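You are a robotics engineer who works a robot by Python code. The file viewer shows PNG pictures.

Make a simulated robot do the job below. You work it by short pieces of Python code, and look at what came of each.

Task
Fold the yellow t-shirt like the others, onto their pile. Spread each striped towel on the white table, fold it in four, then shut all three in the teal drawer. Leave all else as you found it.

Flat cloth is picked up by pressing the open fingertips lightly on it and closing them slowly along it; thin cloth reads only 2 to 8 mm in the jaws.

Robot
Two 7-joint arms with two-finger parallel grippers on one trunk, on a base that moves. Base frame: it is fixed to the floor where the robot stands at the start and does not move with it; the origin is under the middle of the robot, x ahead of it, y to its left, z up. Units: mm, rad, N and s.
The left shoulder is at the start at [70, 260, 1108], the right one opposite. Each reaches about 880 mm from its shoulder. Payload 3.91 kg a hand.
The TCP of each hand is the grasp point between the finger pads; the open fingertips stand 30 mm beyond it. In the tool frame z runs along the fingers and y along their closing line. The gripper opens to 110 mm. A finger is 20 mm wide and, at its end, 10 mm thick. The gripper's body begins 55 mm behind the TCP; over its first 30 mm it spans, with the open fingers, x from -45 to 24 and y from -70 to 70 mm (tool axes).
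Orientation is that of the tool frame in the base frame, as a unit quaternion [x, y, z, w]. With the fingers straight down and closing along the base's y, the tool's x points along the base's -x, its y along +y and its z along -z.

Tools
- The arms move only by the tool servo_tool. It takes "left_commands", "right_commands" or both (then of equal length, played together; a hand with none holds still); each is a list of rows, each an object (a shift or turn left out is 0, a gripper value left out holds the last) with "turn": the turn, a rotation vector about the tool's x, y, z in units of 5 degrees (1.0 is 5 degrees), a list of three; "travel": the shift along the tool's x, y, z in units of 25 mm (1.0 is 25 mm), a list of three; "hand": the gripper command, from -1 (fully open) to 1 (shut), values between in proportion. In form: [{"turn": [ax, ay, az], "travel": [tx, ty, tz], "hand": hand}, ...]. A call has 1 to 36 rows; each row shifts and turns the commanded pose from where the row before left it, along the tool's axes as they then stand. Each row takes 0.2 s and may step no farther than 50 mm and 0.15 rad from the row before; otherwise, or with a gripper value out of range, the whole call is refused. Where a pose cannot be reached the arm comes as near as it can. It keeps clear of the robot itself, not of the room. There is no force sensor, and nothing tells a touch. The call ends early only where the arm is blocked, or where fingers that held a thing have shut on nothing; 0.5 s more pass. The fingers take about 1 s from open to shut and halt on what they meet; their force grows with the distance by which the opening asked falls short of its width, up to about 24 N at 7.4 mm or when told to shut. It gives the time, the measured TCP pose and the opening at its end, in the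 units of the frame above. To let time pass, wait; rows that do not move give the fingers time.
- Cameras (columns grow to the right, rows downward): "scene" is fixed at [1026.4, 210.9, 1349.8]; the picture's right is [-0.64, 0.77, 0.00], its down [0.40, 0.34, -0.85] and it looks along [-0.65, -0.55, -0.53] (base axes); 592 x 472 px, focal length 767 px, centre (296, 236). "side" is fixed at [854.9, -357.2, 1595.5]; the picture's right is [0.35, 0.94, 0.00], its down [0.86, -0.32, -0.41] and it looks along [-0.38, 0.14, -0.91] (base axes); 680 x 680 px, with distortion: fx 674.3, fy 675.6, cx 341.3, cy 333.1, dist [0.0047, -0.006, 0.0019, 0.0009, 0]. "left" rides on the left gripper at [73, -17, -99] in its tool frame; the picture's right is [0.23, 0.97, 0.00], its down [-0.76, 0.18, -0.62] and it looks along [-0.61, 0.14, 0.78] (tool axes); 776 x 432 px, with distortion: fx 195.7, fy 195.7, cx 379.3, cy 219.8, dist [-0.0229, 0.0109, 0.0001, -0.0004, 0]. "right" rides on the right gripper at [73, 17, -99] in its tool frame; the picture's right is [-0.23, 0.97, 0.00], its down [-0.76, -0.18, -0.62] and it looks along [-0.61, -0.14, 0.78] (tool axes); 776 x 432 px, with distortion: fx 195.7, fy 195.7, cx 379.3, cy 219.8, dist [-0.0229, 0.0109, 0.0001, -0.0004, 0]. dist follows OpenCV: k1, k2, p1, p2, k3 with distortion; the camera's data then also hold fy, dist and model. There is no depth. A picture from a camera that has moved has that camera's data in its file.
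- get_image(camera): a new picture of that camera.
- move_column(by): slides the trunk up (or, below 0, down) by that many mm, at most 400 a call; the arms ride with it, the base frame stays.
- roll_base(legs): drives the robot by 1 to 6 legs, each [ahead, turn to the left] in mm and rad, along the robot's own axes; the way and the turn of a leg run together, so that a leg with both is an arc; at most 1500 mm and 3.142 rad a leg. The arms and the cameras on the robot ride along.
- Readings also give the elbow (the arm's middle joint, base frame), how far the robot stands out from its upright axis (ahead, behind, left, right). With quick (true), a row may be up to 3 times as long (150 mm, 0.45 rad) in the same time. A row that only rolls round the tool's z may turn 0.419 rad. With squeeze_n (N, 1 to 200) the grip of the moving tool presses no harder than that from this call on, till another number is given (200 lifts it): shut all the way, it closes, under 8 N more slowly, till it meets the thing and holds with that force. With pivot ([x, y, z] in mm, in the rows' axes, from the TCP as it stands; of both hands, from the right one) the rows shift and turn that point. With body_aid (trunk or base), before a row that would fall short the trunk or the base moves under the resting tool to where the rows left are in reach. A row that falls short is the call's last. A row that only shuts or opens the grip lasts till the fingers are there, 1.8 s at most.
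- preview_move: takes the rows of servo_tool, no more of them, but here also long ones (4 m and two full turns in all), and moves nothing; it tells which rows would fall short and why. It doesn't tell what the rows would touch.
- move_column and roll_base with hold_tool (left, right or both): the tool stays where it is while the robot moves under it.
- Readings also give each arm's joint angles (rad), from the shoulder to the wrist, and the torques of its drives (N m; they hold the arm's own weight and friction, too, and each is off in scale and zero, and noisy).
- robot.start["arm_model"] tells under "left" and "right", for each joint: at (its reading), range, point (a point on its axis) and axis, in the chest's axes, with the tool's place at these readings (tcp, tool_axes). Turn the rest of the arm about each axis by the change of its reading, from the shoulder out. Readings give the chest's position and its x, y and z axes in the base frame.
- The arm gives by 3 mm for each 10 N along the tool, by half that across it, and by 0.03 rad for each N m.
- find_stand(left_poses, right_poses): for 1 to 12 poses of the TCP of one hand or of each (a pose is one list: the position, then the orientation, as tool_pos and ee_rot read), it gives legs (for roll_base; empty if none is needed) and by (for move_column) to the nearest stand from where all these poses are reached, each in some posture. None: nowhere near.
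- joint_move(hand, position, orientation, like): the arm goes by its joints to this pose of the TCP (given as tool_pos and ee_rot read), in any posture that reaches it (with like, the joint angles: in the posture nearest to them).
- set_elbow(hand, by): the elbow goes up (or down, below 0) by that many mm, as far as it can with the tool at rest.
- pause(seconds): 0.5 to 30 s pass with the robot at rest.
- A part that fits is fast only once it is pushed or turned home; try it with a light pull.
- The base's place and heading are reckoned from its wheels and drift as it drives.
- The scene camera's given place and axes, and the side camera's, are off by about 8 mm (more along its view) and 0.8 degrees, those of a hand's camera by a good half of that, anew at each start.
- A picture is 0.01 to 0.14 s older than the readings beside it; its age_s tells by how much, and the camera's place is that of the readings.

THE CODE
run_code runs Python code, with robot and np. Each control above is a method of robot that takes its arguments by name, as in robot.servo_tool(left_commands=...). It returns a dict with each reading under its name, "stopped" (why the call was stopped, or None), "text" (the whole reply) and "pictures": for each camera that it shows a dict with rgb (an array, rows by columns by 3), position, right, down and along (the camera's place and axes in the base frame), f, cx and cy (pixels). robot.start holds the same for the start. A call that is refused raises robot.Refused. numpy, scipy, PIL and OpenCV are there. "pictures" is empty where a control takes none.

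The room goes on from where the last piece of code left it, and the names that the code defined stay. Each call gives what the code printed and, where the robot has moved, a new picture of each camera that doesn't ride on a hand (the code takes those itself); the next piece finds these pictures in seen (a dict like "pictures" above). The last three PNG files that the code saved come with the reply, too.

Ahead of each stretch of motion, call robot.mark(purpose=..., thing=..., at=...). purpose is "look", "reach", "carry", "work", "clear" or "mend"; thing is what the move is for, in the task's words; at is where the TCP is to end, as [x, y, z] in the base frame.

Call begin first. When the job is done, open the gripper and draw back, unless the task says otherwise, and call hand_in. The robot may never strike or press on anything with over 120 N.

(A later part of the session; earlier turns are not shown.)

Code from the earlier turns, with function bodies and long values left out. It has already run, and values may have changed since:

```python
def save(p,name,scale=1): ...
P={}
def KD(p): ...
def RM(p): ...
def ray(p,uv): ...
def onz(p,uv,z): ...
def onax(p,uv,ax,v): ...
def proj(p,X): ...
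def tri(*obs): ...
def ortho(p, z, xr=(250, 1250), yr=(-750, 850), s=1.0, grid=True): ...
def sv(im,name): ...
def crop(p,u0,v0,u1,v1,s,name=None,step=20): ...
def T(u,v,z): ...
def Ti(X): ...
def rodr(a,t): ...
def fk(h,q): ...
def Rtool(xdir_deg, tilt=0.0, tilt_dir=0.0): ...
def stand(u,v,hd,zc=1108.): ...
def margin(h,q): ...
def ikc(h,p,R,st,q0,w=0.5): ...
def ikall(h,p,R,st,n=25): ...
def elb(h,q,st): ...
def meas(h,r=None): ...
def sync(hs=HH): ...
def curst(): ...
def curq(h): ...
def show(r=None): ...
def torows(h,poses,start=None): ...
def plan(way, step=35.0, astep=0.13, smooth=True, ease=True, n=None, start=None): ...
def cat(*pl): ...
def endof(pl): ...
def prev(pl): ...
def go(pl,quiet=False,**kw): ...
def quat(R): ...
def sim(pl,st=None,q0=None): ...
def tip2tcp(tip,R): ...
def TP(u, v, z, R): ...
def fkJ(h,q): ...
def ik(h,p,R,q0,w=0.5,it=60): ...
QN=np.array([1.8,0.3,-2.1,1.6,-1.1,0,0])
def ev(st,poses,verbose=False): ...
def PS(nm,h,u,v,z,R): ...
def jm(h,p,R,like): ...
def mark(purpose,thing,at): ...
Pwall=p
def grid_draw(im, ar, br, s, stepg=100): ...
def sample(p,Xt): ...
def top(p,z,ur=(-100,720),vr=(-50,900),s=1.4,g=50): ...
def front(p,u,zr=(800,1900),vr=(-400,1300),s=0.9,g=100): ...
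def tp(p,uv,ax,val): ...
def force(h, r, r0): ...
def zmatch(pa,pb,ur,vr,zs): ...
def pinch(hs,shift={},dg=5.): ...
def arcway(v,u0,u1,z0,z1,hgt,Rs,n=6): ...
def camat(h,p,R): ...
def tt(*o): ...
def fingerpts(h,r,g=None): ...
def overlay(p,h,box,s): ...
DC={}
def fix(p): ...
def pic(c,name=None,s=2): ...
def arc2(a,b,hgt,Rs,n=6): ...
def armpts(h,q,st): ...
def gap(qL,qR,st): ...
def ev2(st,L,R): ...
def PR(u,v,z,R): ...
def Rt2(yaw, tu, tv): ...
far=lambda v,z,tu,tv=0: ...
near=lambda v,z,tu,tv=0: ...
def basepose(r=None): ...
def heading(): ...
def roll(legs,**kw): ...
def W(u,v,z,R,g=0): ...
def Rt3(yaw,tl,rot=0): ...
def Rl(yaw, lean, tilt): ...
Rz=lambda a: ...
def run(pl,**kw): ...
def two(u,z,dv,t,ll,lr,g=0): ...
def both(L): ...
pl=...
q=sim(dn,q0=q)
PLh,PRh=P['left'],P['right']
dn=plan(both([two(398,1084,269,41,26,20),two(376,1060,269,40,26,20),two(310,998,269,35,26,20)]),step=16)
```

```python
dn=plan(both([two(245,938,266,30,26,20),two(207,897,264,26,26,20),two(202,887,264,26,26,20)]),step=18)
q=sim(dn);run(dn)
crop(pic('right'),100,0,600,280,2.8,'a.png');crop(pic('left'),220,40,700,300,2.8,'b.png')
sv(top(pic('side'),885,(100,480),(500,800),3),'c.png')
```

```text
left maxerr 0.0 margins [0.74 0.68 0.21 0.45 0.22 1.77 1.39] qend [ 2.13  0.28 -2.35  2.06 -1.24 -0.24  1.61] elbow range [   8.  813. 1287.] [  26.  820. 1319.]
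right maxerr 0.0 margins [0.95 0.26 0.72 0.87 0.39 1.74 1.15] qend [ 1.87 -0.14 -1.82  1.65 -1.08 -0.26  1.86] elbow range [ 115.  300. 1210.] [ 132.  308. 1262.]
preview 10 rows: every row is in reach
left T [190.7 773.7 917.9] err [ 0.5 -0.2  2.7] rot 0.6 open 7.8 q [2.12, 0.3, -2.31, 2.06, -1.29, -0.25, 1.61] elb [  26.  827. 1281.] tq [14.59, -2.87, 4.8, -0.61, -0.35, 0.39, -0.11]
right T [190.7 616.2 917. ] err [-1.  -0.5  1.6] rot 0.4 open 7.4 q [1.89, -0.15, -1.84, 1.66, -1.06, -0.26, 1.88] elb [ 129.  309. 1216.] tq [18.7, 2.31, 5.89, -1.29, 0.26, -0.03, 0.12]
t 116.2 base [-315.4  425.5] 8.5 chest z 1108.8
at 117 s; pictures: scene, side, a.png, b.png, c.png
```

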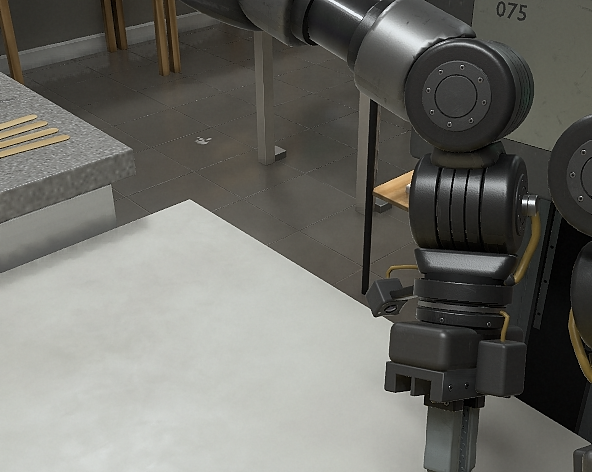

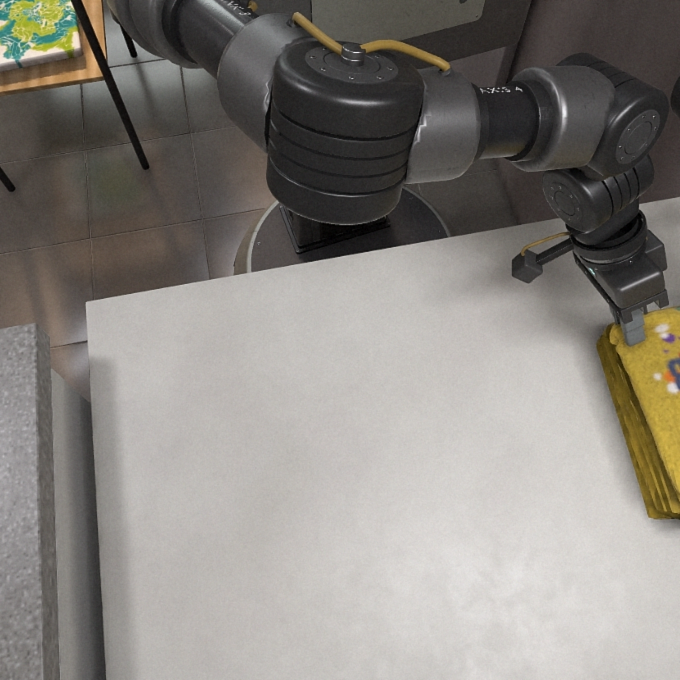

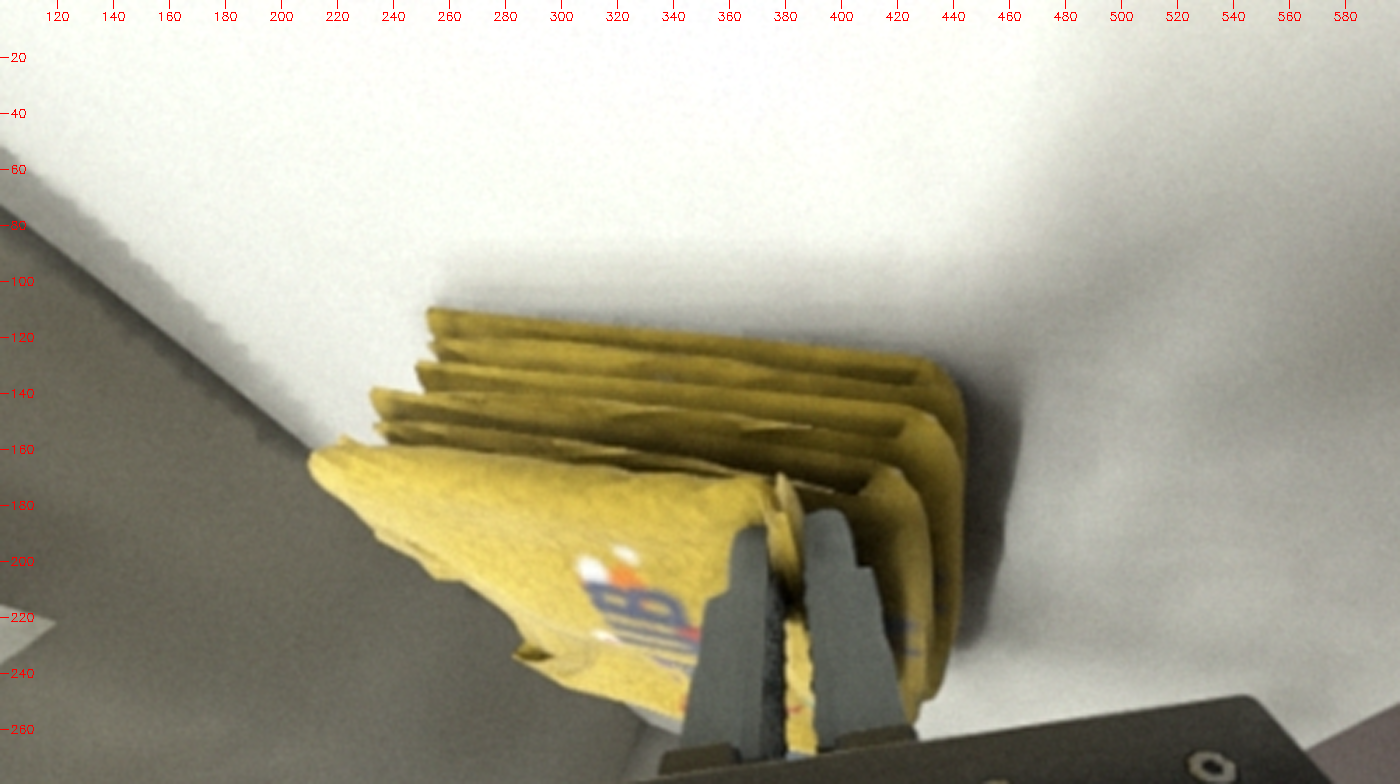

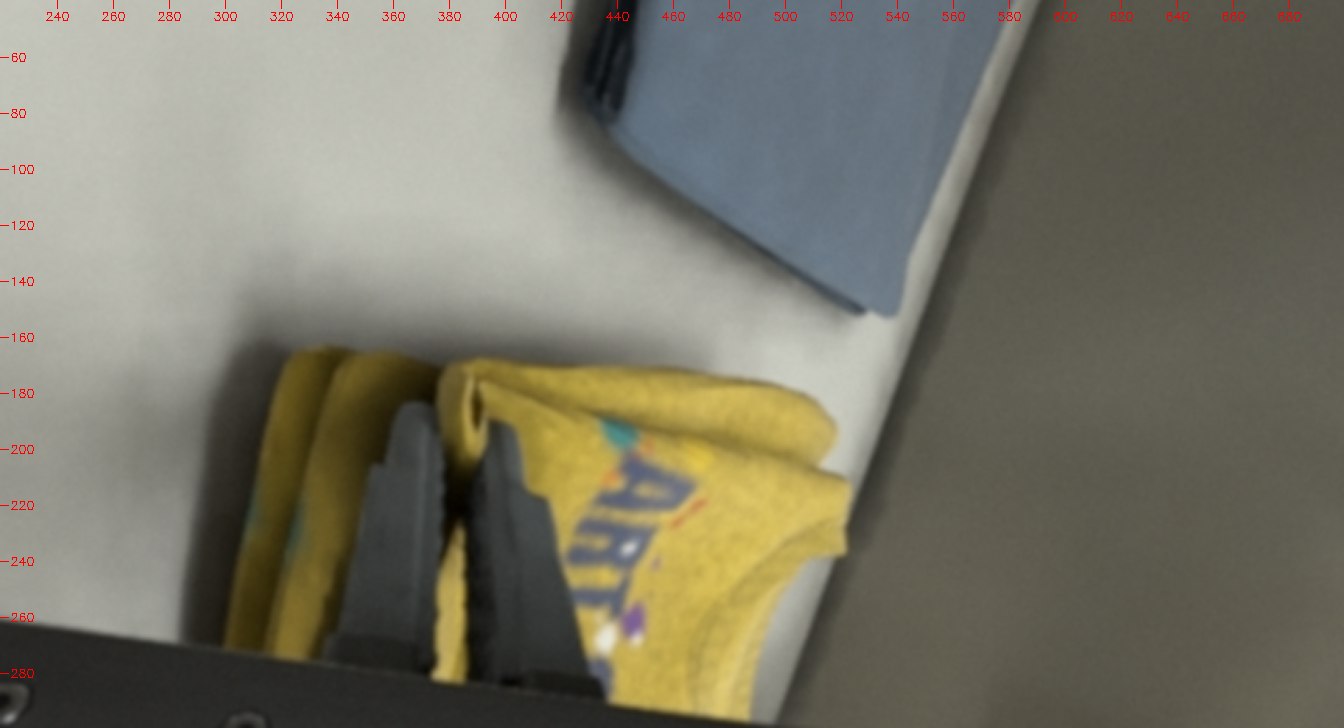

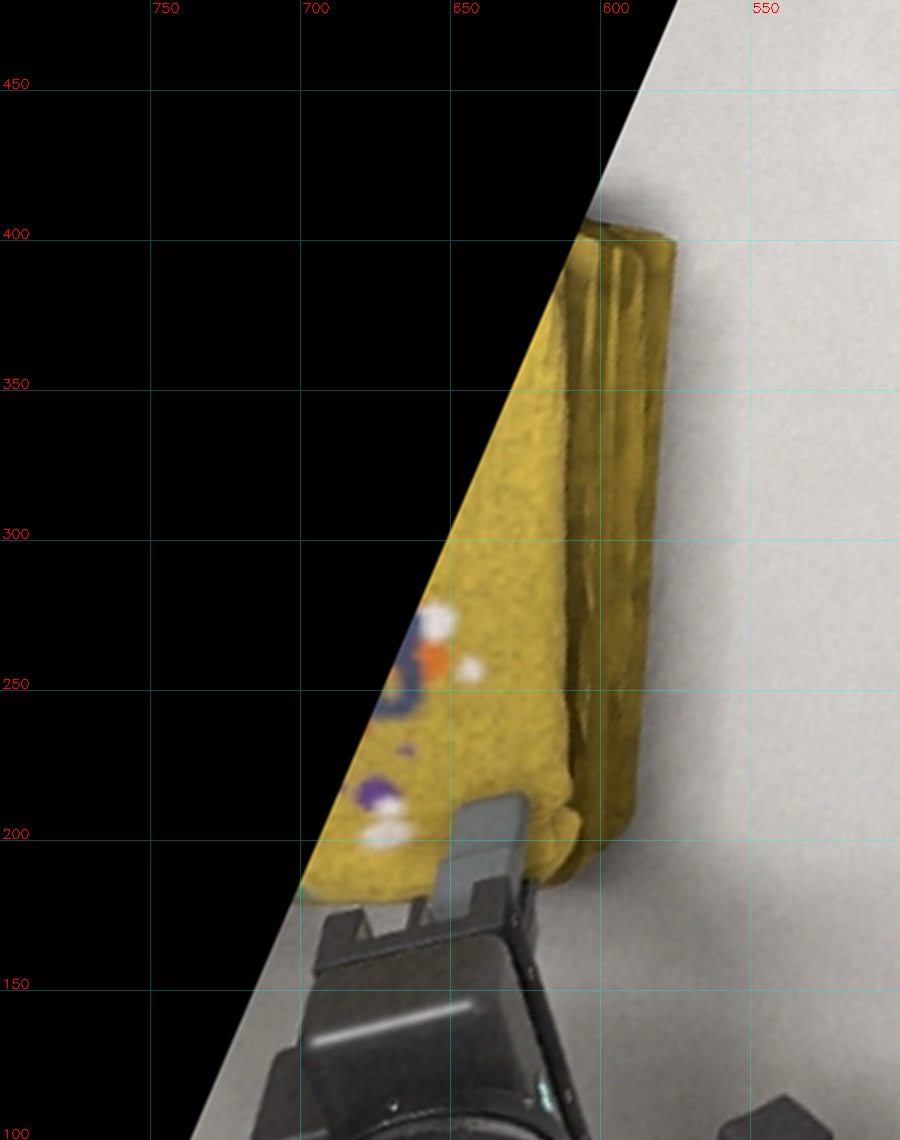

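```python
mark('clear','yellow t-shirt',TP(190,700,1010,Rl(90,20,25)))
a=plan(both([two(198,893,264,26,26,20,20),two(190,897,264,26,26,20,32)]),n=3)
b=plan(both([two(176,915,264,26,26,20,38),two(185,975,235,28,22,17,40),two(205,1020,190,30,18,13,40)]),step=25,start=endof(a))
pl=cat(a,b);sim(pl);run(pl)
a=top(pic('left'),893,(120,470),(560,880),2.2,25);b=top(pic('right'),893,(120,470),(560,880),2.2,25)
sv(np.hstack([a,b]),'a.png')
sv(np.vstack([P['left']['rgb'],P['right']['rgb']]),'b.png')
crop(pic('side'),560,280,680,540,4,'c.png')
```

```text
left maxerr 0.0 margins [0.52 0.65 0.21 0.33 0.22 1.77 1.33] qend [ 2.45  0.25 -2.24  2.08 -1.15  0.05  1.59] elbow range [ -44.  794. 1289.] [  24.  823. 1384.]
right maxerr 0.0 margins [0.68 0.24 0.69 0.71 0.36 1.76 0.99] qend [ 2.28 -0.05 -1.88  1.81 -1.08  0.04  1.98] elbow range [  72.  264. 1217.] [ 129.  313. 1348.]
preview 11 rows: every row is in reach
left T [ 190.9  704.3 1047.5] err [0.2 0.6 0.1] rot 0.3 open 38.0 q [2.38, 0.3, -2.13, 2.07, -1.27, 0.03, 1.57] elb [ -33.  812. 1366.] tq [16.02, -1.67, 6.14, -3.84, -0.62, -0.77, -0.09]
right T [ 192.2  546.1 1047.4] err [-0.2 -0.1  0.1] rot 0.2 open 38.4 q [2.22, -0.03, -1.78, 1.8, -1.19, 0.01, 1.95] elb [  88.  260. 1330.] tq [19.68, 4.09, 6.26, -3.81, -0.09, -0.64, 0.15]
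t 119.2 base [-315.5  425.4] 8.5 chest z 1108.6
at 119 s; pictures: scene, side, a.png, b.png, c.png
```

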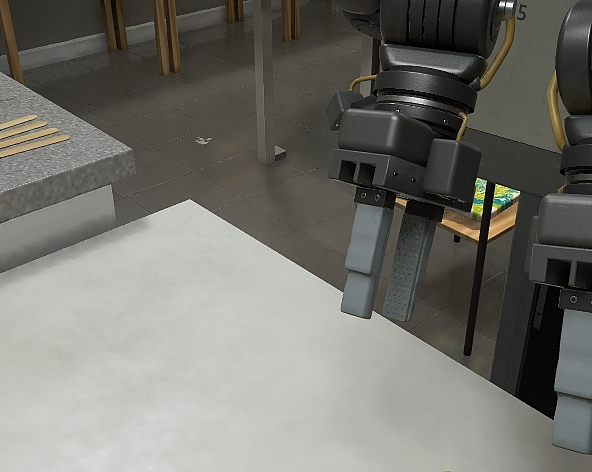

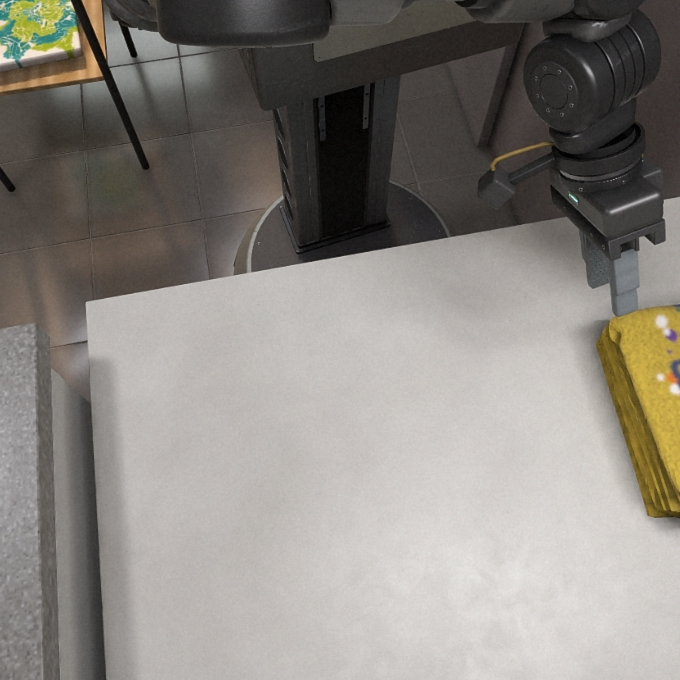

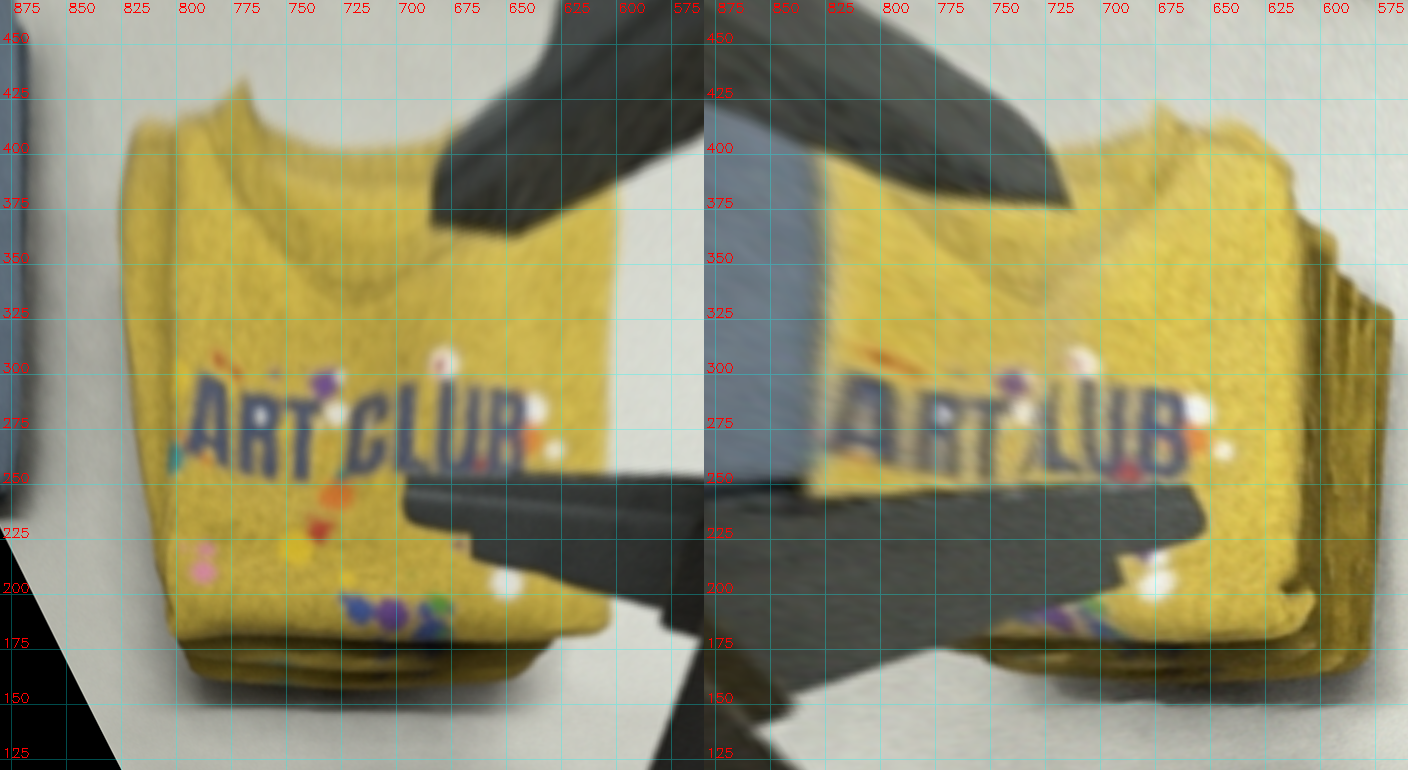

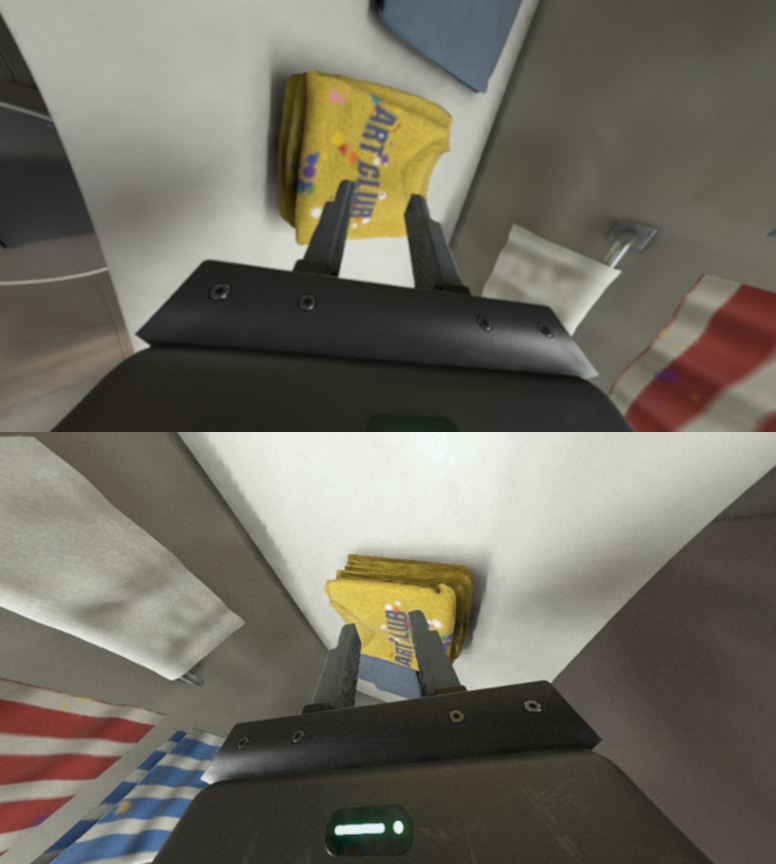

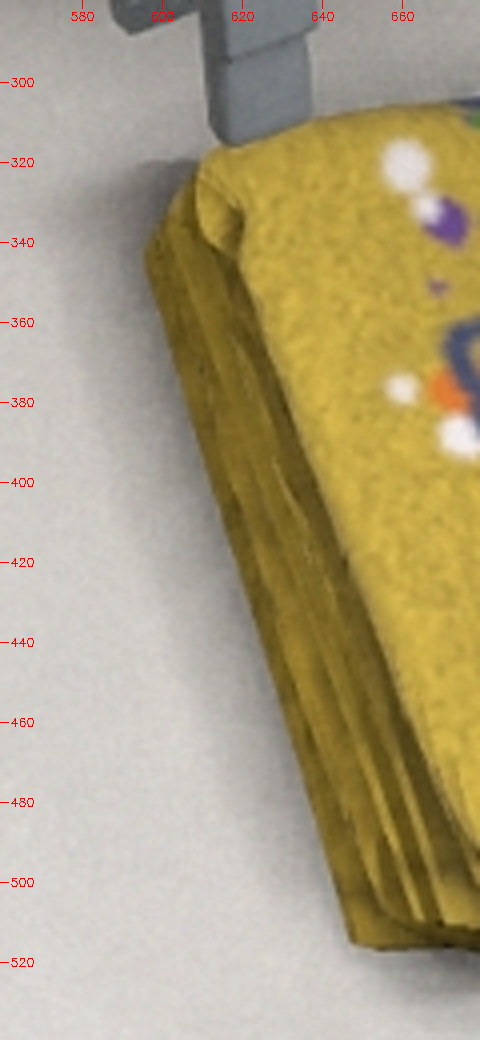

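```python
PL2,PR2=P['left'],P['right']
crop(PRh,0,60,340,432,3.4,'a.png');crop(PLh,440,0,776,432,3.0,'b.png');crop(PR2,0,200,280,432,5,'c.png')
```

```text
at 119 s; pictures: a.png, b.png, c.png
```

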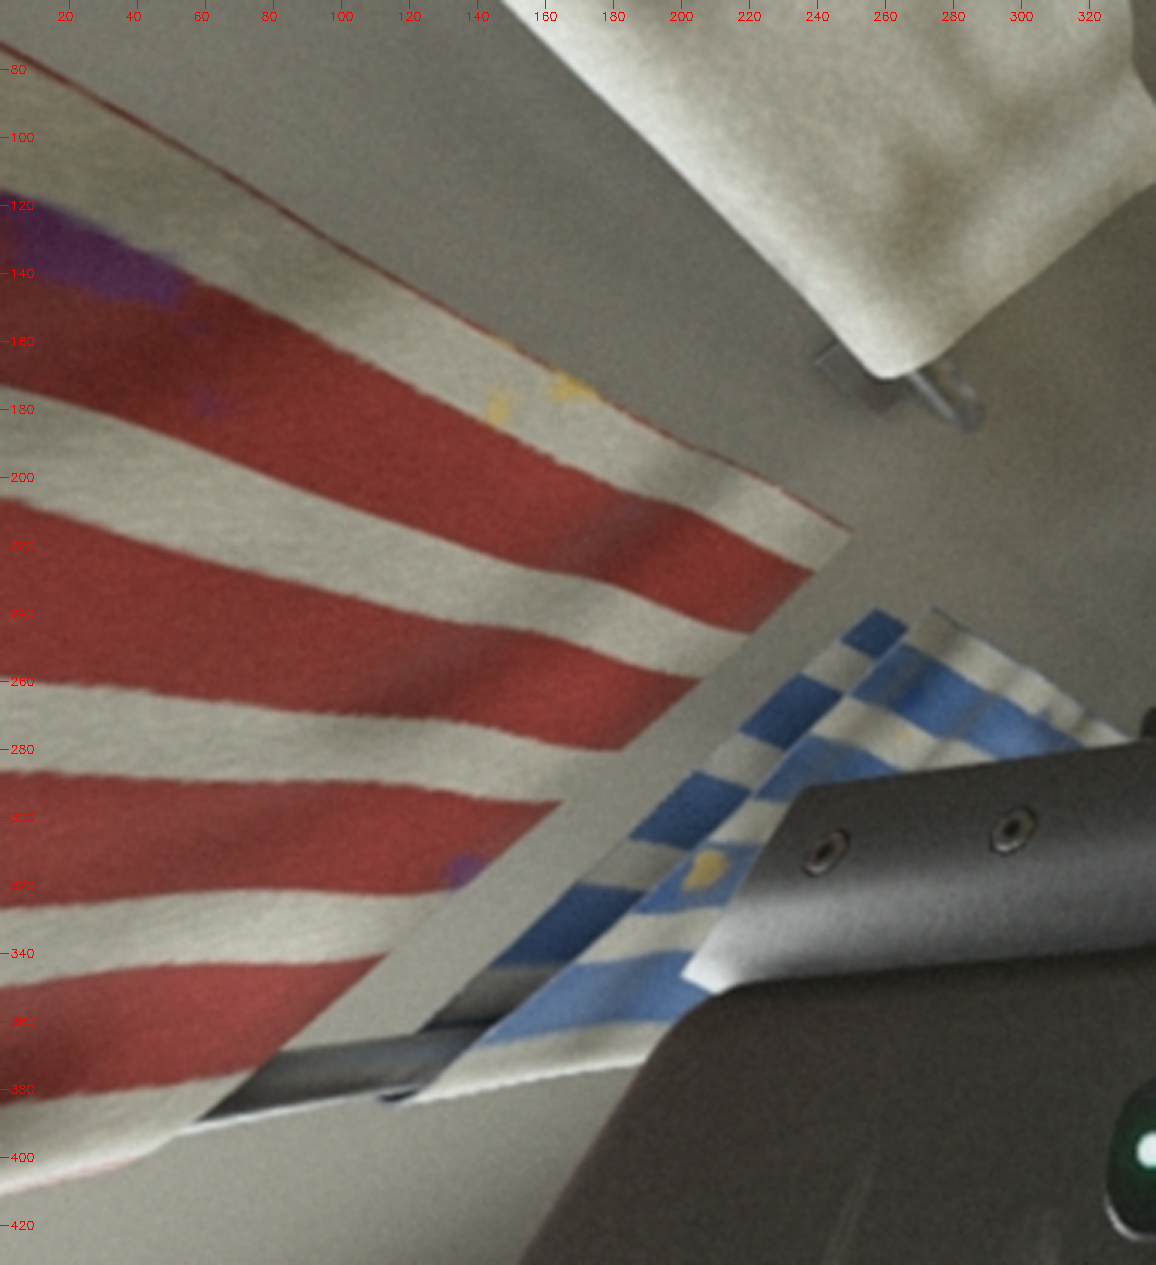

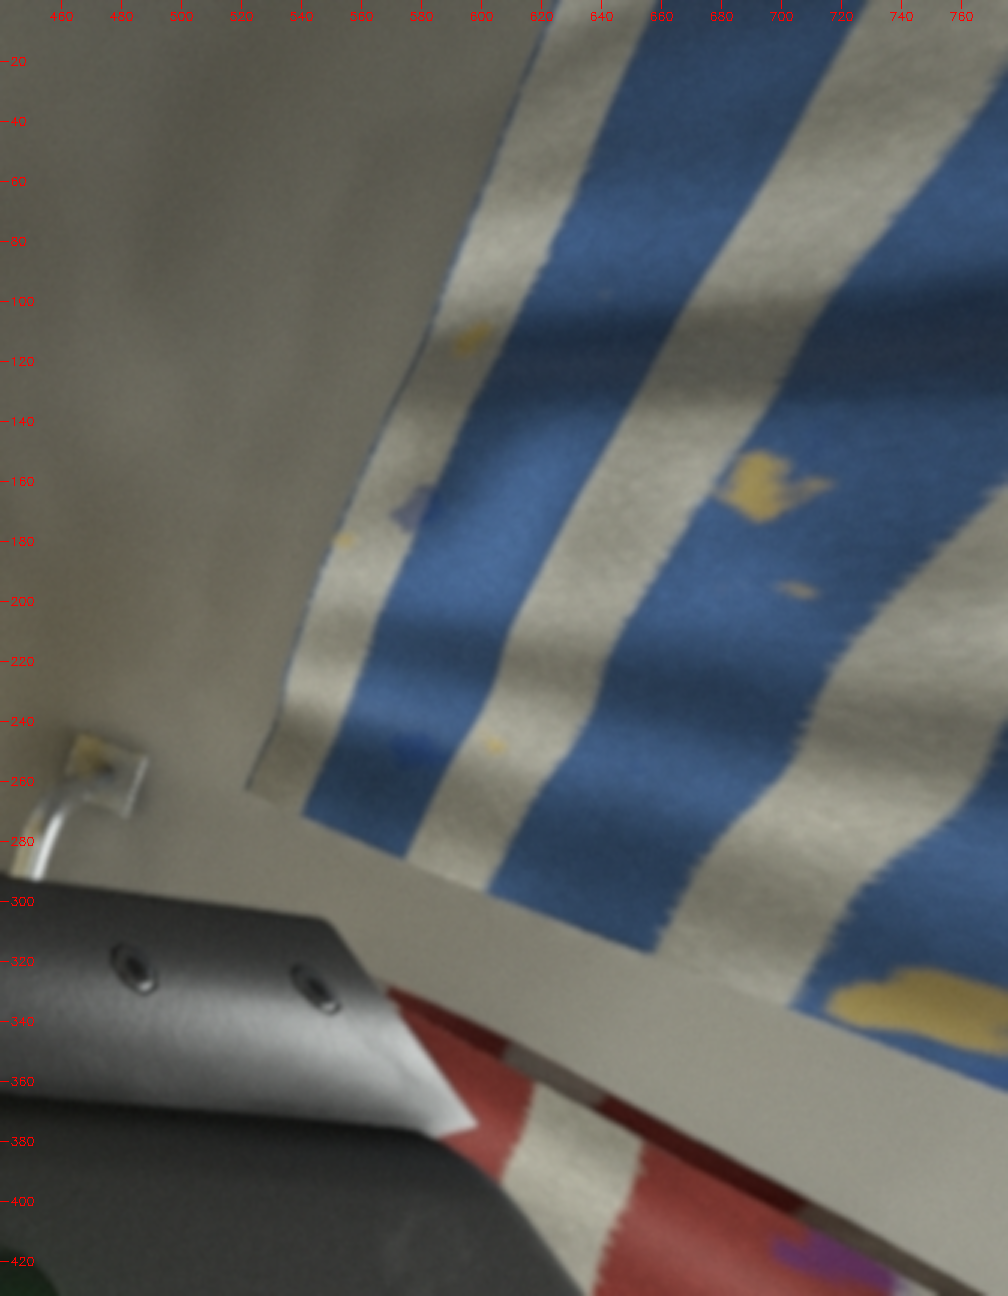

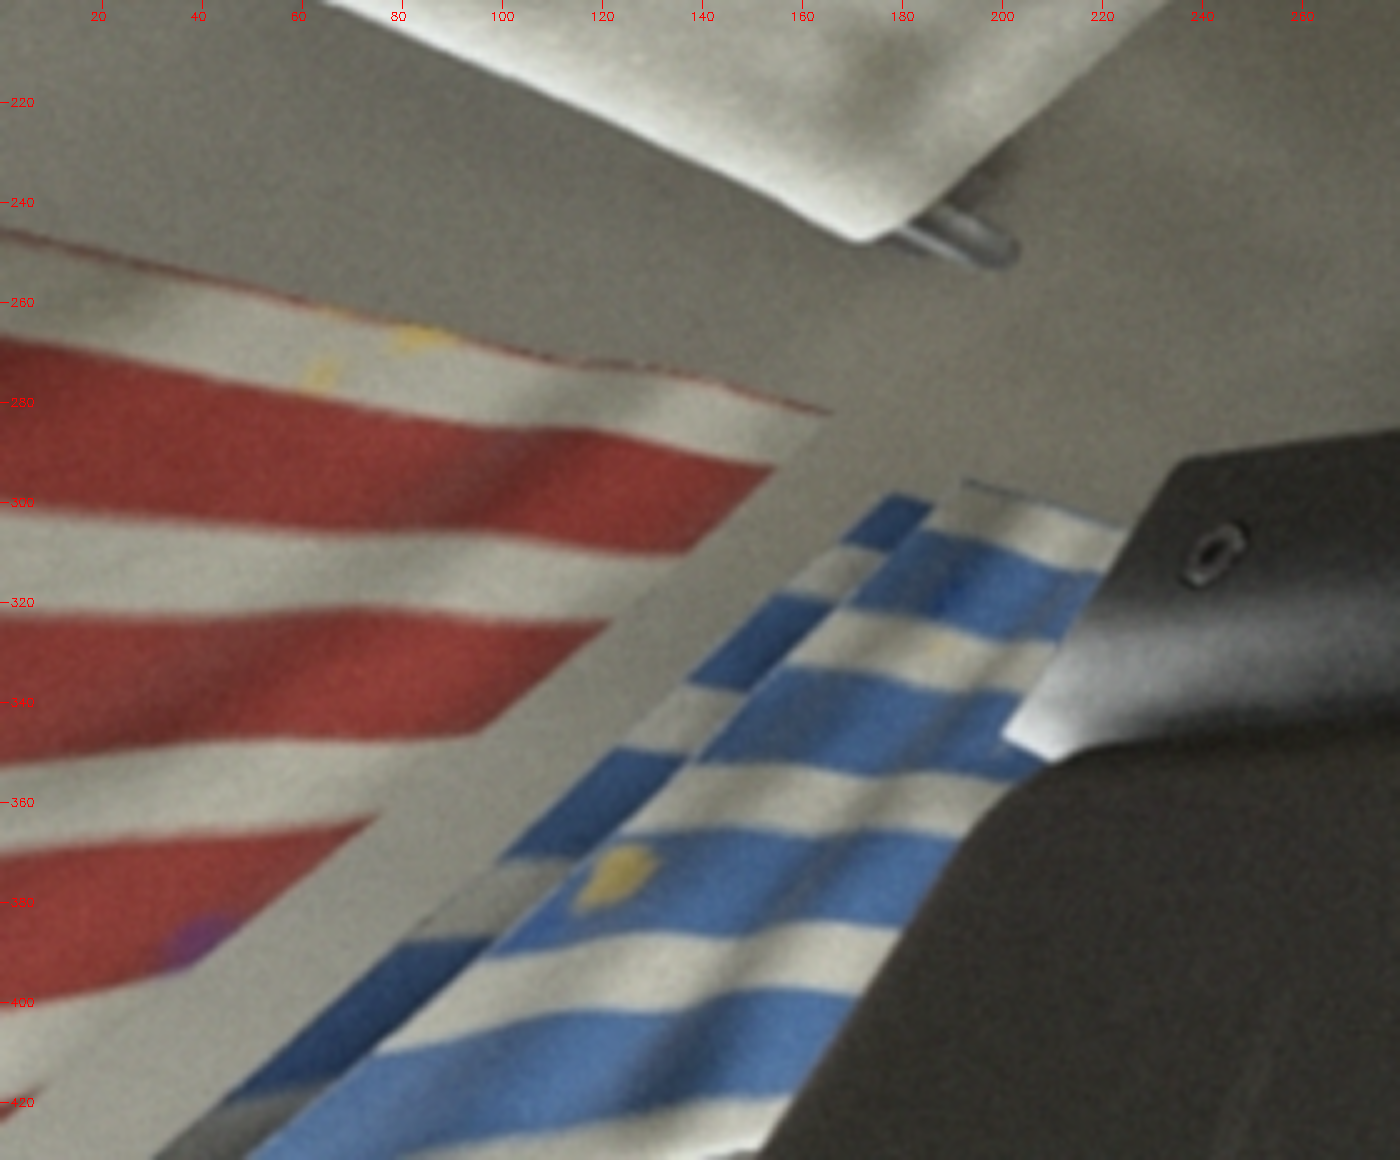

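```python
if not Pwall.get('fixed'):
    Pwall['position']=Pwall['position']+Rtool(180,75,0)@DC['right'];Pwall['fixed']=True
def wl(x,y): return ((1551.5-x)/2-0.25,(863.5-y)/2-0.25)
print('red BL',tt((PRh,(251,215)),(PR2,(166,282)),(PL2,(706,274))), tt((PRh,(251,215)),(PR2,(166,282)),(PL2,(706,274)),(Pwall,wl(372,481))))
print('blue front BR',tt((PRh,(274,238)),(PR2,(192,295.5)),(PLh,(522,263))),tt((PRh,(274,238)),(PR2,(192,295.5)),(PLh,(522,263)),(Pwall,wl(330,484))))
print('blue back BR',tt((PRh,(257,238.5)),(PR2,(178,298))),tt((PRh,(257,238.5)),(PR2,(178,298)),(Pwall,wl(350,481))))
print('blue spot',tt((PRh,(208,316)),(PR2,(123,375)),(PLh,(745,336))))
print('blue front edge 2',tt((PRh,(219,293)),(PR2,(138,352)),(PLh,(658,318))))
print('blue back edge 2',tt((PRh,(204,286)),(PR2,(123,349))))
print('blue top',tt((PRh,(118,384)),(Pwall,wl(370,364))))
print('lower rail end',tt((PRh,(285,182)),(PR2,(200,250)),(Pwall,wl(362,531))))
print('plate',tt((PLh,(475,258)),(PL2,(634,235))))
for nm,xy in dict(gBL=(604,444),gBR=(758,411),gTL=(594,349),blueBL=(77,530),blueTL=(162,385),railL=(130,400),pTR=(772,446),pBR=(785,535),pBL=(607,580),bBL=(359,631),bBR=(575,578)).items():
    print(nm,[tp(Pwall,wl(*xy),0,u).round() for u in (600,620)])
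# cabinet edge
print('cab',[tp(PR2,uv,1,937).round() for uv in [(555,250),(600,205),(690,120),(775,100)]])
sv(front(Pwall,615,(1100,1550),(0,1150),1.35,50),'a.png')
```

```text
red BL (array([ 578.,  689., 1193.]), [1.2, 1.3, 2.6]) (array([ 582.,  687., 1196.]), [5.0, 4.6, 0.8, 9.8])
blue front BR (array([ 579.,  743., 1200.]), [0.7, 1.0, 1.2]) (array([ 581.,  741., 1203.]), [4.1, 3.5, 1.7, 9.0])
blue back BR (array([ 600.,  739., 1215.]), [0.9, 0.9]) (array([ 608.,  741., 1218.]), [3.9, 2.9, 6.5])
blue spot (array([ 572.,  749., 1326.]), [0.5, 1.0, 0.5])
blue front edge 2 (array([ 575.,  739., 1296.]), [1.1, 1.8, 2.1])
blue back edge 2 (array([ 602.,  735., 1304.]), [0.5, 0.5])
blue top (array([ 630.,  772., 1461.]), [3.5, 3.5])
lower rail end (array([ 594.,  696., 1129.]), [2.6, 3.4, 5.6])
plate (array([ 668.,  703., 1135.]), [0.4, 0.4])
gBL [array([ 600.,  352., 1203.]), array([ 620.,  359., 1212.])]
gBR [array([ 600.,   94., 1214.]), array([ 620.,   93., 1223.])]
gTL [array([ 600.,  364., 1394.]), array([ 620.,  371., 1410.])]
blueBL [array([ 600., 1025., 1214.]), array([ 620., 1055., 1223.])]
blueTL [array([ 600., 1022., 1442.]), array([ 620., 1051., 1459.])]
railL [array([ 600., 1050., 1420.]), array([ 620., 1080., 1436.])]
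pTR [array([ 600.,   83., 1145.]), array([ 620.,   82., 1153.])]
pBR [array([ 600.,   93., 1000.]), array([ 620.,   91., 1002.])]
pBL [array([600., 355., 992.]), array([620., 363., 994.])]
bBL [array([600., 672., 997.]), array([ 620.,  690., 1000.])]
bBR [array([ 600.,  399., 1004.]), array([ 620.,  408., 1007.])]
cab [array([-40., 937., 762.]), array([-130.,  937.,  591.]), array([-345.,  937.,  182.]), array([-481.,  937.,  103.])]
at 119 s; pictures: a.png
```

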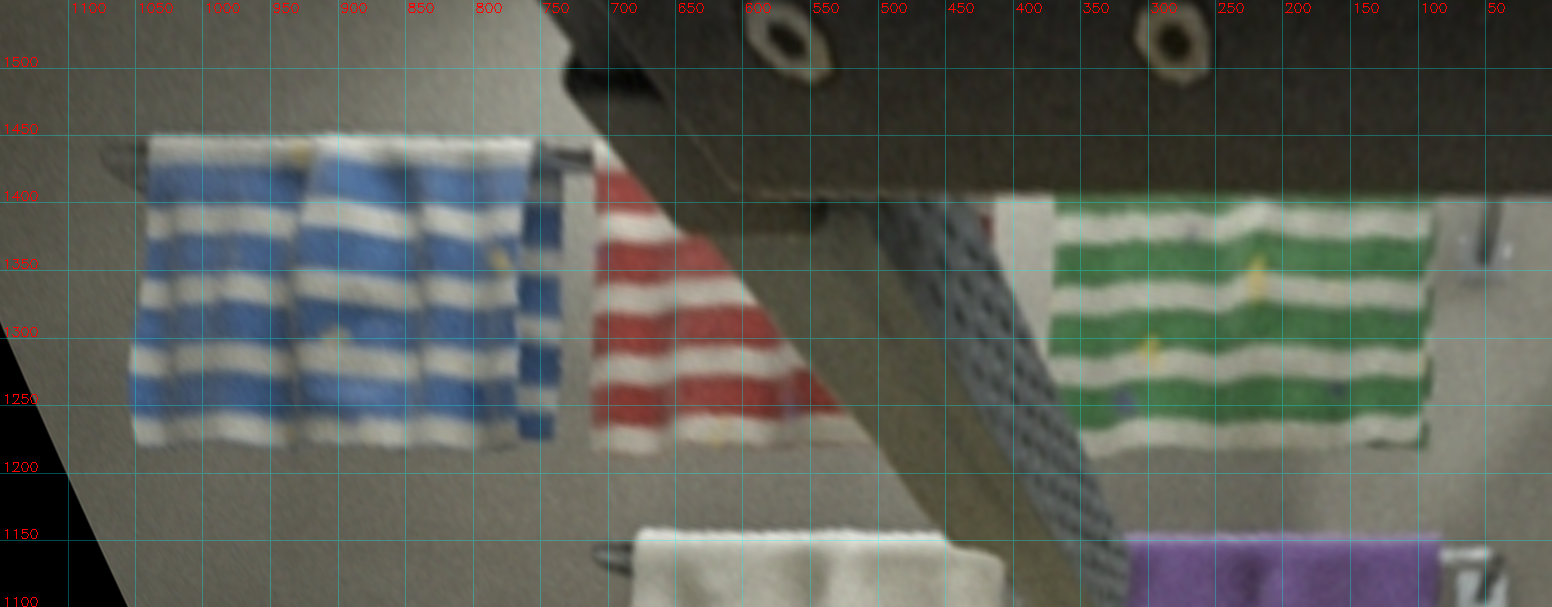

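```python
def Rh(h,pitch,yaw=0,roll_=0):
    # fingers forward, pitched up by pitch, yawed to the left by yaw; closing vertical; camera on the outer side
    return Rz(yaw)@Rtool(90 if h=='left' else -90,90+pitch,0)
def lowtip(u,v,z,R,g):
    # TCP such that the lower finger's inner tip edge is at (u,v,z)
    y=R[:,1] if R[2,1]>0 else -R[:,1]
    return T(u,v,z)-28*R[:,2]+y*g/2
def PH(h,u,v,z,pitch,yaw,g=44):
    R=Rh(h,pitch,yaw);return (lowtip(u,v,z,R,g),R)
def ev3(st,L,R,q0=None):
    out=[];qs=[]
    for h,x in (('left',L),('right',R)):
        q,e=ikc(h,x[0],x[1],st,QN if q0 is None else q0[h]);qs.append(q)
        out.append((round(float(q[3]),2),round(float(np.delete(margin(h,q),3).min()),2)) if e<1 else -round(e))
    return out,elb('left',qs[0],st).round().tolist()
for u0 in (-315,-300):
  for hd in (8.5,4,0):
    st=stand(u0,425,hd)
    print('red',u0,hd,[ev3(st,PH('left',596,673,1200,p,0),PH('right',596,412,1200,p,12)) for p in (25,35)])
  for hd in (-4,-8,-12):
    st=stand(u0,425,hd)
    print('green',u0,hd,[ev3(st,PH('left',596,332,1200,p,-16),PH('right',596,110,1200,p,0)) for p in (25,35)])
sv(front(Pwall,578,(1100,1550),(0,1150),1.35,50),'a.png')
```

```text
red -315 8.5 [([(0.51, 0.45), (0.96, 0.67)], [93.0, 739.0, 1107.0]), ([-7, (0.72, 0.57)], [95.0, 706.0, 1103.0])]
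red -315 4 [([(0.77, 0.65), (0.78, 0.51)], [105.0, 780.0, 1113.0]), ([(0.42, 0.5), (0.44, 0.36)], [113.0, 721.0, 1074.0])]
red -315 0 [([(0.93, 0.8), (0.56, 0.35)], [116.0, 803.0, 1117.0]), ([(0.69, 0.69), (0.17, 0.02)], [125.0, 763.0, 1079.0])]
green -315 -4 [([(0.2, 0.12), (0.76, 0.75)], [121.0, 528.0, 1115.0]), ([-21, (0.39, 0.58)], [129.0, 548.0, 1121.0])]
green -315 -8 [([(0.58, 0.36), (0.53, 0.57)], [158.0, 577.0, 1117.0]), ([(0.18, 0.09), (0.2, 0.35)], [139.0, 525.0, 1089.0])]
green -315 -12 [([(0.79, 0.52), (0.18, 0.27)], [182.0, 603.0, 1125.0]), ([(0.45, 0.39), -19], [169.0, 551.0, 1080.0])]
red -300 8.5 [([(0.71, 0.54), (1.06, 0.7)], [102.0, 771.0, 1112.0]), ([(0.21, 0.33), (0.85, 0.61)], [109.0, 694.0, 1074.0])]
red -300 4 [([(0.91, 0.71), (0.91, 0.56)], [115.0, 800.0, 1117.0]), ([(0.65, 0.6), (0.65, 0.45)], [124.0, 759.0, 1078.0])]
red -300 0 [([(1.04, 0.8), (0.74, 0.42)], [125.0, 819.0, 1120.0]), ([(0.84, 0.65), (0.34, 0.25)], [135.0, 786.0, 1082.0])]
green -300 -4 [([(0.5, 0.25), (0.9, 0.81)], [151.0, 569.0, 1115.0]), ([-4, (0.64, 0.69)], [131.0, 521.0, 1081.0])]
green -300 -8 [([(0.74, 0.42), (0.72, 0.66)], [177.0, 599.0, 1125.0]), ([(0.36, 0.27), (0.26, 0.45)], [162.0, 544.0, 1083.0])]
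green -300 -12 [([(0.91, 0.56), (0.46, 0.47)], [198.0, 617.0, 1131.0]), ([(0.65, 0.46), -1], [191.0, 578.0, 1087.0])]
at 119 s; pictures: a.png
```

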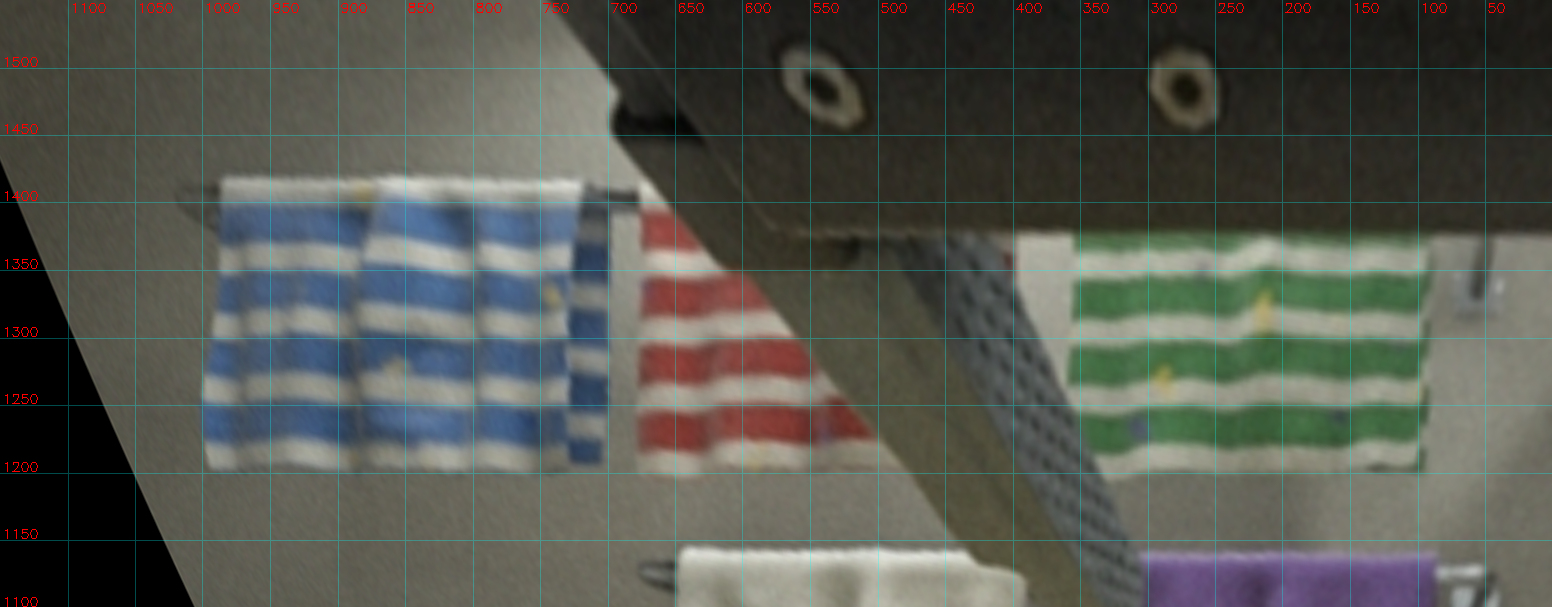

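```python
for zc in (1108,1170,1220):
    print('zc',zc)
    print(' red',[ev3(stand(-315,425,hd,zc),PH('left',596,673,1200,25,0),PH('right',596,412,1200,25,12)) for hd in (4,)],'green',[ev3(stand(u0,425,-8,zc),PH('left',596,332,1200,25,-16),PH('right',596,110,1200,25,0)) for u0 in (-315,-302)])
    for hd in (4,0,-8):
        st=stand(-315,425,hd,zc)
        sb=lambda u,z,t,vc=400:ev2(st,PR(u,vc+125,z,Rtool(90,t,0)),PR(u,vc-125,z,Rtool(-90,t,0)))
        print(' ',hd,'touch',sb(510,1250,80),'mid',sb(280,1040,45),'near',sb(80,830,20),sb(80,822,0),'up',sb(70,1060,0),'end',sb(345,835,-12))
        il=lambda v,z,tv:ev2(st,PR(335,v,z,Rt2(0,0,tv)),PR(140,v,z,Rt2(0,10,tv)))
        il2=lambda v,z,tv:ev2(st,PR(140,v,z,Rt2(0,10,tv)),PR(335,v,z,Rt2(0,0,tv)))
        print('     Lfar',il(520,822,-3),il(400,930,0),il(290,835,12),' Lnear',il2(520,822,-3),il2(400,930,0),il2(290,835,12))
```

```text
zc 1108
 red [([(0.77, 0.65), (0.78, 0.51)], [105.0, 780.0, 1113.0])] green [([(0.58, 0.36), (0.53, 0.57)], [158.0, 577.0, 1117.0]), ([(0.72, 0.42), (0.7, 0.65)], [175.0, 596.0, 1124.0])]
  4 touch (0.5, 0.61, 126) mid (0.4, 0.35, 120) near (0.13, -21, 84) (0.38, 0.17, 126) up (0.41, 0.27, 126) end (-41, -1, 52)
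     Lfar (0.26, 0.13, 3) (-27, 0.41, 13) (-126, 0.21, 36)  Lnear (0.4, -30, 30) (0.25, 0.26, 23) (-64, 0.45, 81)
  0 touch (0.6, 0.66, 126) mid (0.4, 0.4, 120) near (0.07, -5, 88) (0.31, 0.24, 126) up (0.41, 0.34, 126) end (-27, -24, 50)
     Lfar (0.36, 0.06, 26) (-7, 0.41, -3) (-105, 0.28, 33)  Lnear (0.38, -55, 42) (0.31, 0.11, -4) (-44, 0.44, 57)
  -8 touch (0.5, 0.51, 126) mid (0.34, 0.4, 120) near (-15, 0.12, 80) (0.17, 0.38, 126) up (0.28, 0.41, 126) end (0.1, -45, 58)
     Lfar (0.37, -19, 68) (0.25, 0.3, 30) (-63, 0.43, 37)  Lnear (0.24, -162, 26) (0.41, -25, -1) (-4, 0.34, -20)
zc 1170
 red [([(0.72, 0.63), (0.73, 0.49)], [106.0, 771.0, 1136.0])] green [([(0.5, 0.33), (0.44, 0.53)], [153.0, 566.0, 1138.0]), ([(0.66, 0.39), (0.65, 0.62)], [173.0, 588.0, 1145.0])]
  4 touch (0.54, 0.67, 126) mid (0.4, 0.31, 112) near (0.21, -2, 73) (0.41, 0.24, 122) up (0.39, 0.18, 126) end (-50, -1, 60)
     Lfar (0.24, 0.12, -3) (-27, 0.41, 19) (-132, 0.27, 42)  Lnear (0.4, -33, 26) (0.22, 0.29, 36) (-66, 0.44, 80)
  0 touch (0.64, 0.73, 126) mid (0.39, 0.38, 112) near (0.14, 0.06, 74) (0.38, 0.3, 123) up (0.32, 0.25, 126) end (-30, -25, 57)
     Lfar (0.37, 0.05, 29) (-4, 0.4, 3) (-161, 0.34, 44)  Lnear (0.4, -59, 37) (0.29, 0.14, 7) (-46, 0.43, 57)
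  -8 touch (0.55, 0.55, 126) mid (0.31, 0.4, 112) near (0.02, 0.19, 74) (0.24, 0.41, 121) up (0.18, 0.39, 126) end (0.13, -55, 48)
     Lfar (0.4, -20, 67) (0.28, 0.28, 43) (-66, 0.48, 38)  Lnear (0.3, -166, 47) (0.4, -24, 3) (-7, 0.32, -19)
zc 1220
 red [([(0.62, 0.59), (0.63, 0.45)], [105.0, 755.0, 1153.0])] green [([(0.35, 0.27), (0.2, 0.4)], [142.0, 546.0, 1156.0]), ([(0.55, 0.35), (0.53, 0.57)], [164.0, 572.0, 1159.0])]
  4 touch (0.56, 0.76, 126) mid (0.39, 0.31, 105) near (0.3, 0.1, 68) (0.4, 0.32, 120) up (0.34, 0.13, 126) end (-54, -6, 69)
     Lfar (0.19, 0.11, -18) (-28, 0.41, 18) (-187, 0.35, 60)  Lnear (0.44, -39, 24) (0.21, 0.3, 37) (-66, 0.42, 80)
  0 touch (0.66, 0.79, 126) mid (0.37, 0.37, 105) near (0.24, 0.16, 69) (0.4, 0.38, 120) up (0.27, 0.2, 126) end (-39, -31, 68)
     Lfar (0.36, 0.04, 21) (-4, 0.39, 2) (-193, 0.41, 44)  Lnear (0.43, -64, 30) (0.27, 0.14, 6) (-47, 0.41, 52)
  -8 touch (0.61, 0.58, 126) mid (0.31, 0.4, 106) near (0.12, 0.28, 70) (0.32, 0.4, 119) up (0.13, 0.34, 126) end (0.07, -65, 67)
     Lfar (0.4, -20, 62) (0.28, 0.26, 44) (-70, 0.5, 36)  Lnear (0.38, -170, 45) (0.39, -25, 2) (-8, 0.28, -26)
at 119 s; pictures: none, as the robot has not moved
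```

```python
vs=[200,240,280,320,360,400,440,480,520]
print(vs)
def okk(t): return min(t[0],t[1]) if t[2]>12 else -1
for zc in (1180,):
  for nm in ('Lfar','Lnear'):
    for hd in (-25,-18,-12,-6,0,6):
        st=stand(-315,425,hd,zc);o=[]
        for v in vs:
            n_=PR(72,v,825,Rt2(0,14,0));f_=PR(266,v,825,Rt2(0,4,0))
            t=ev2(st,f_,n_) if nm=='Lfar' else ev2(st,n_,f_)
            o.append(float(okk(t)) if okk(t)>0 else 'x')
        print(zc,nm,hd,o)
```

```text
[200, 240, 280, 320, 360, 400, 440, 480, 520]
1180 Lfar -25 [0.29, 0.37, 0.27, 0.17, 0.07, 0.02, 'x', 'x', 'x']
1180 Lfar -18 [0.05, 0.22, 0.34, 0.25, 0.15, 0.06, 'x', 'x', 'x']
1180 Lfar -12 ['x', 0.02, 0.18, 0.3, 0.22, 0.13, 0.04, 'x', 'x']
1180 Lfar -6 ['x', 'x', 'x', 0.13, 0.26, 0.19, 0.11, 0.02, 'x']
1180 Lfar 0 ['x', 'x', 'x', 'x', 0.08, 0.21, 0.17, 0.1, 0.02]
1180 Lfar 6 ['x', 'x', 'x', 'x', 'x', 0.03, 0.16, 0.16, 0.09]
1180 Lnear -25 ['x', 'x', 'x', 'x', 'x', 'x', 'x', 'x', 'x']
1180 Lnear -18 ['x', 0.08, 0.15, 0.05, 'x', 'x', 'x', 'x', 'x']
1180 Lnear -12 ['x', 0.02, 0.07, 0.14, 0.12, 0.02, 'x', 'x', 'x']
1180 Lnear -6 ['x', 'x', 0.02, 0.07, 0.14, 0.18, 0.07, 'x', 'x']
1180 Lnear 0 ['x', 'x', 'x', 0.02, 0.08, 0.15, 0.23, 0.12, 'x']
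1180 Lnear 6 ['x', 'x', 'x', 'x', 0.02, 0.09, 0.17, 0.26, 0.17]
at 119 s; pictures: none, as the robot has not moved
```

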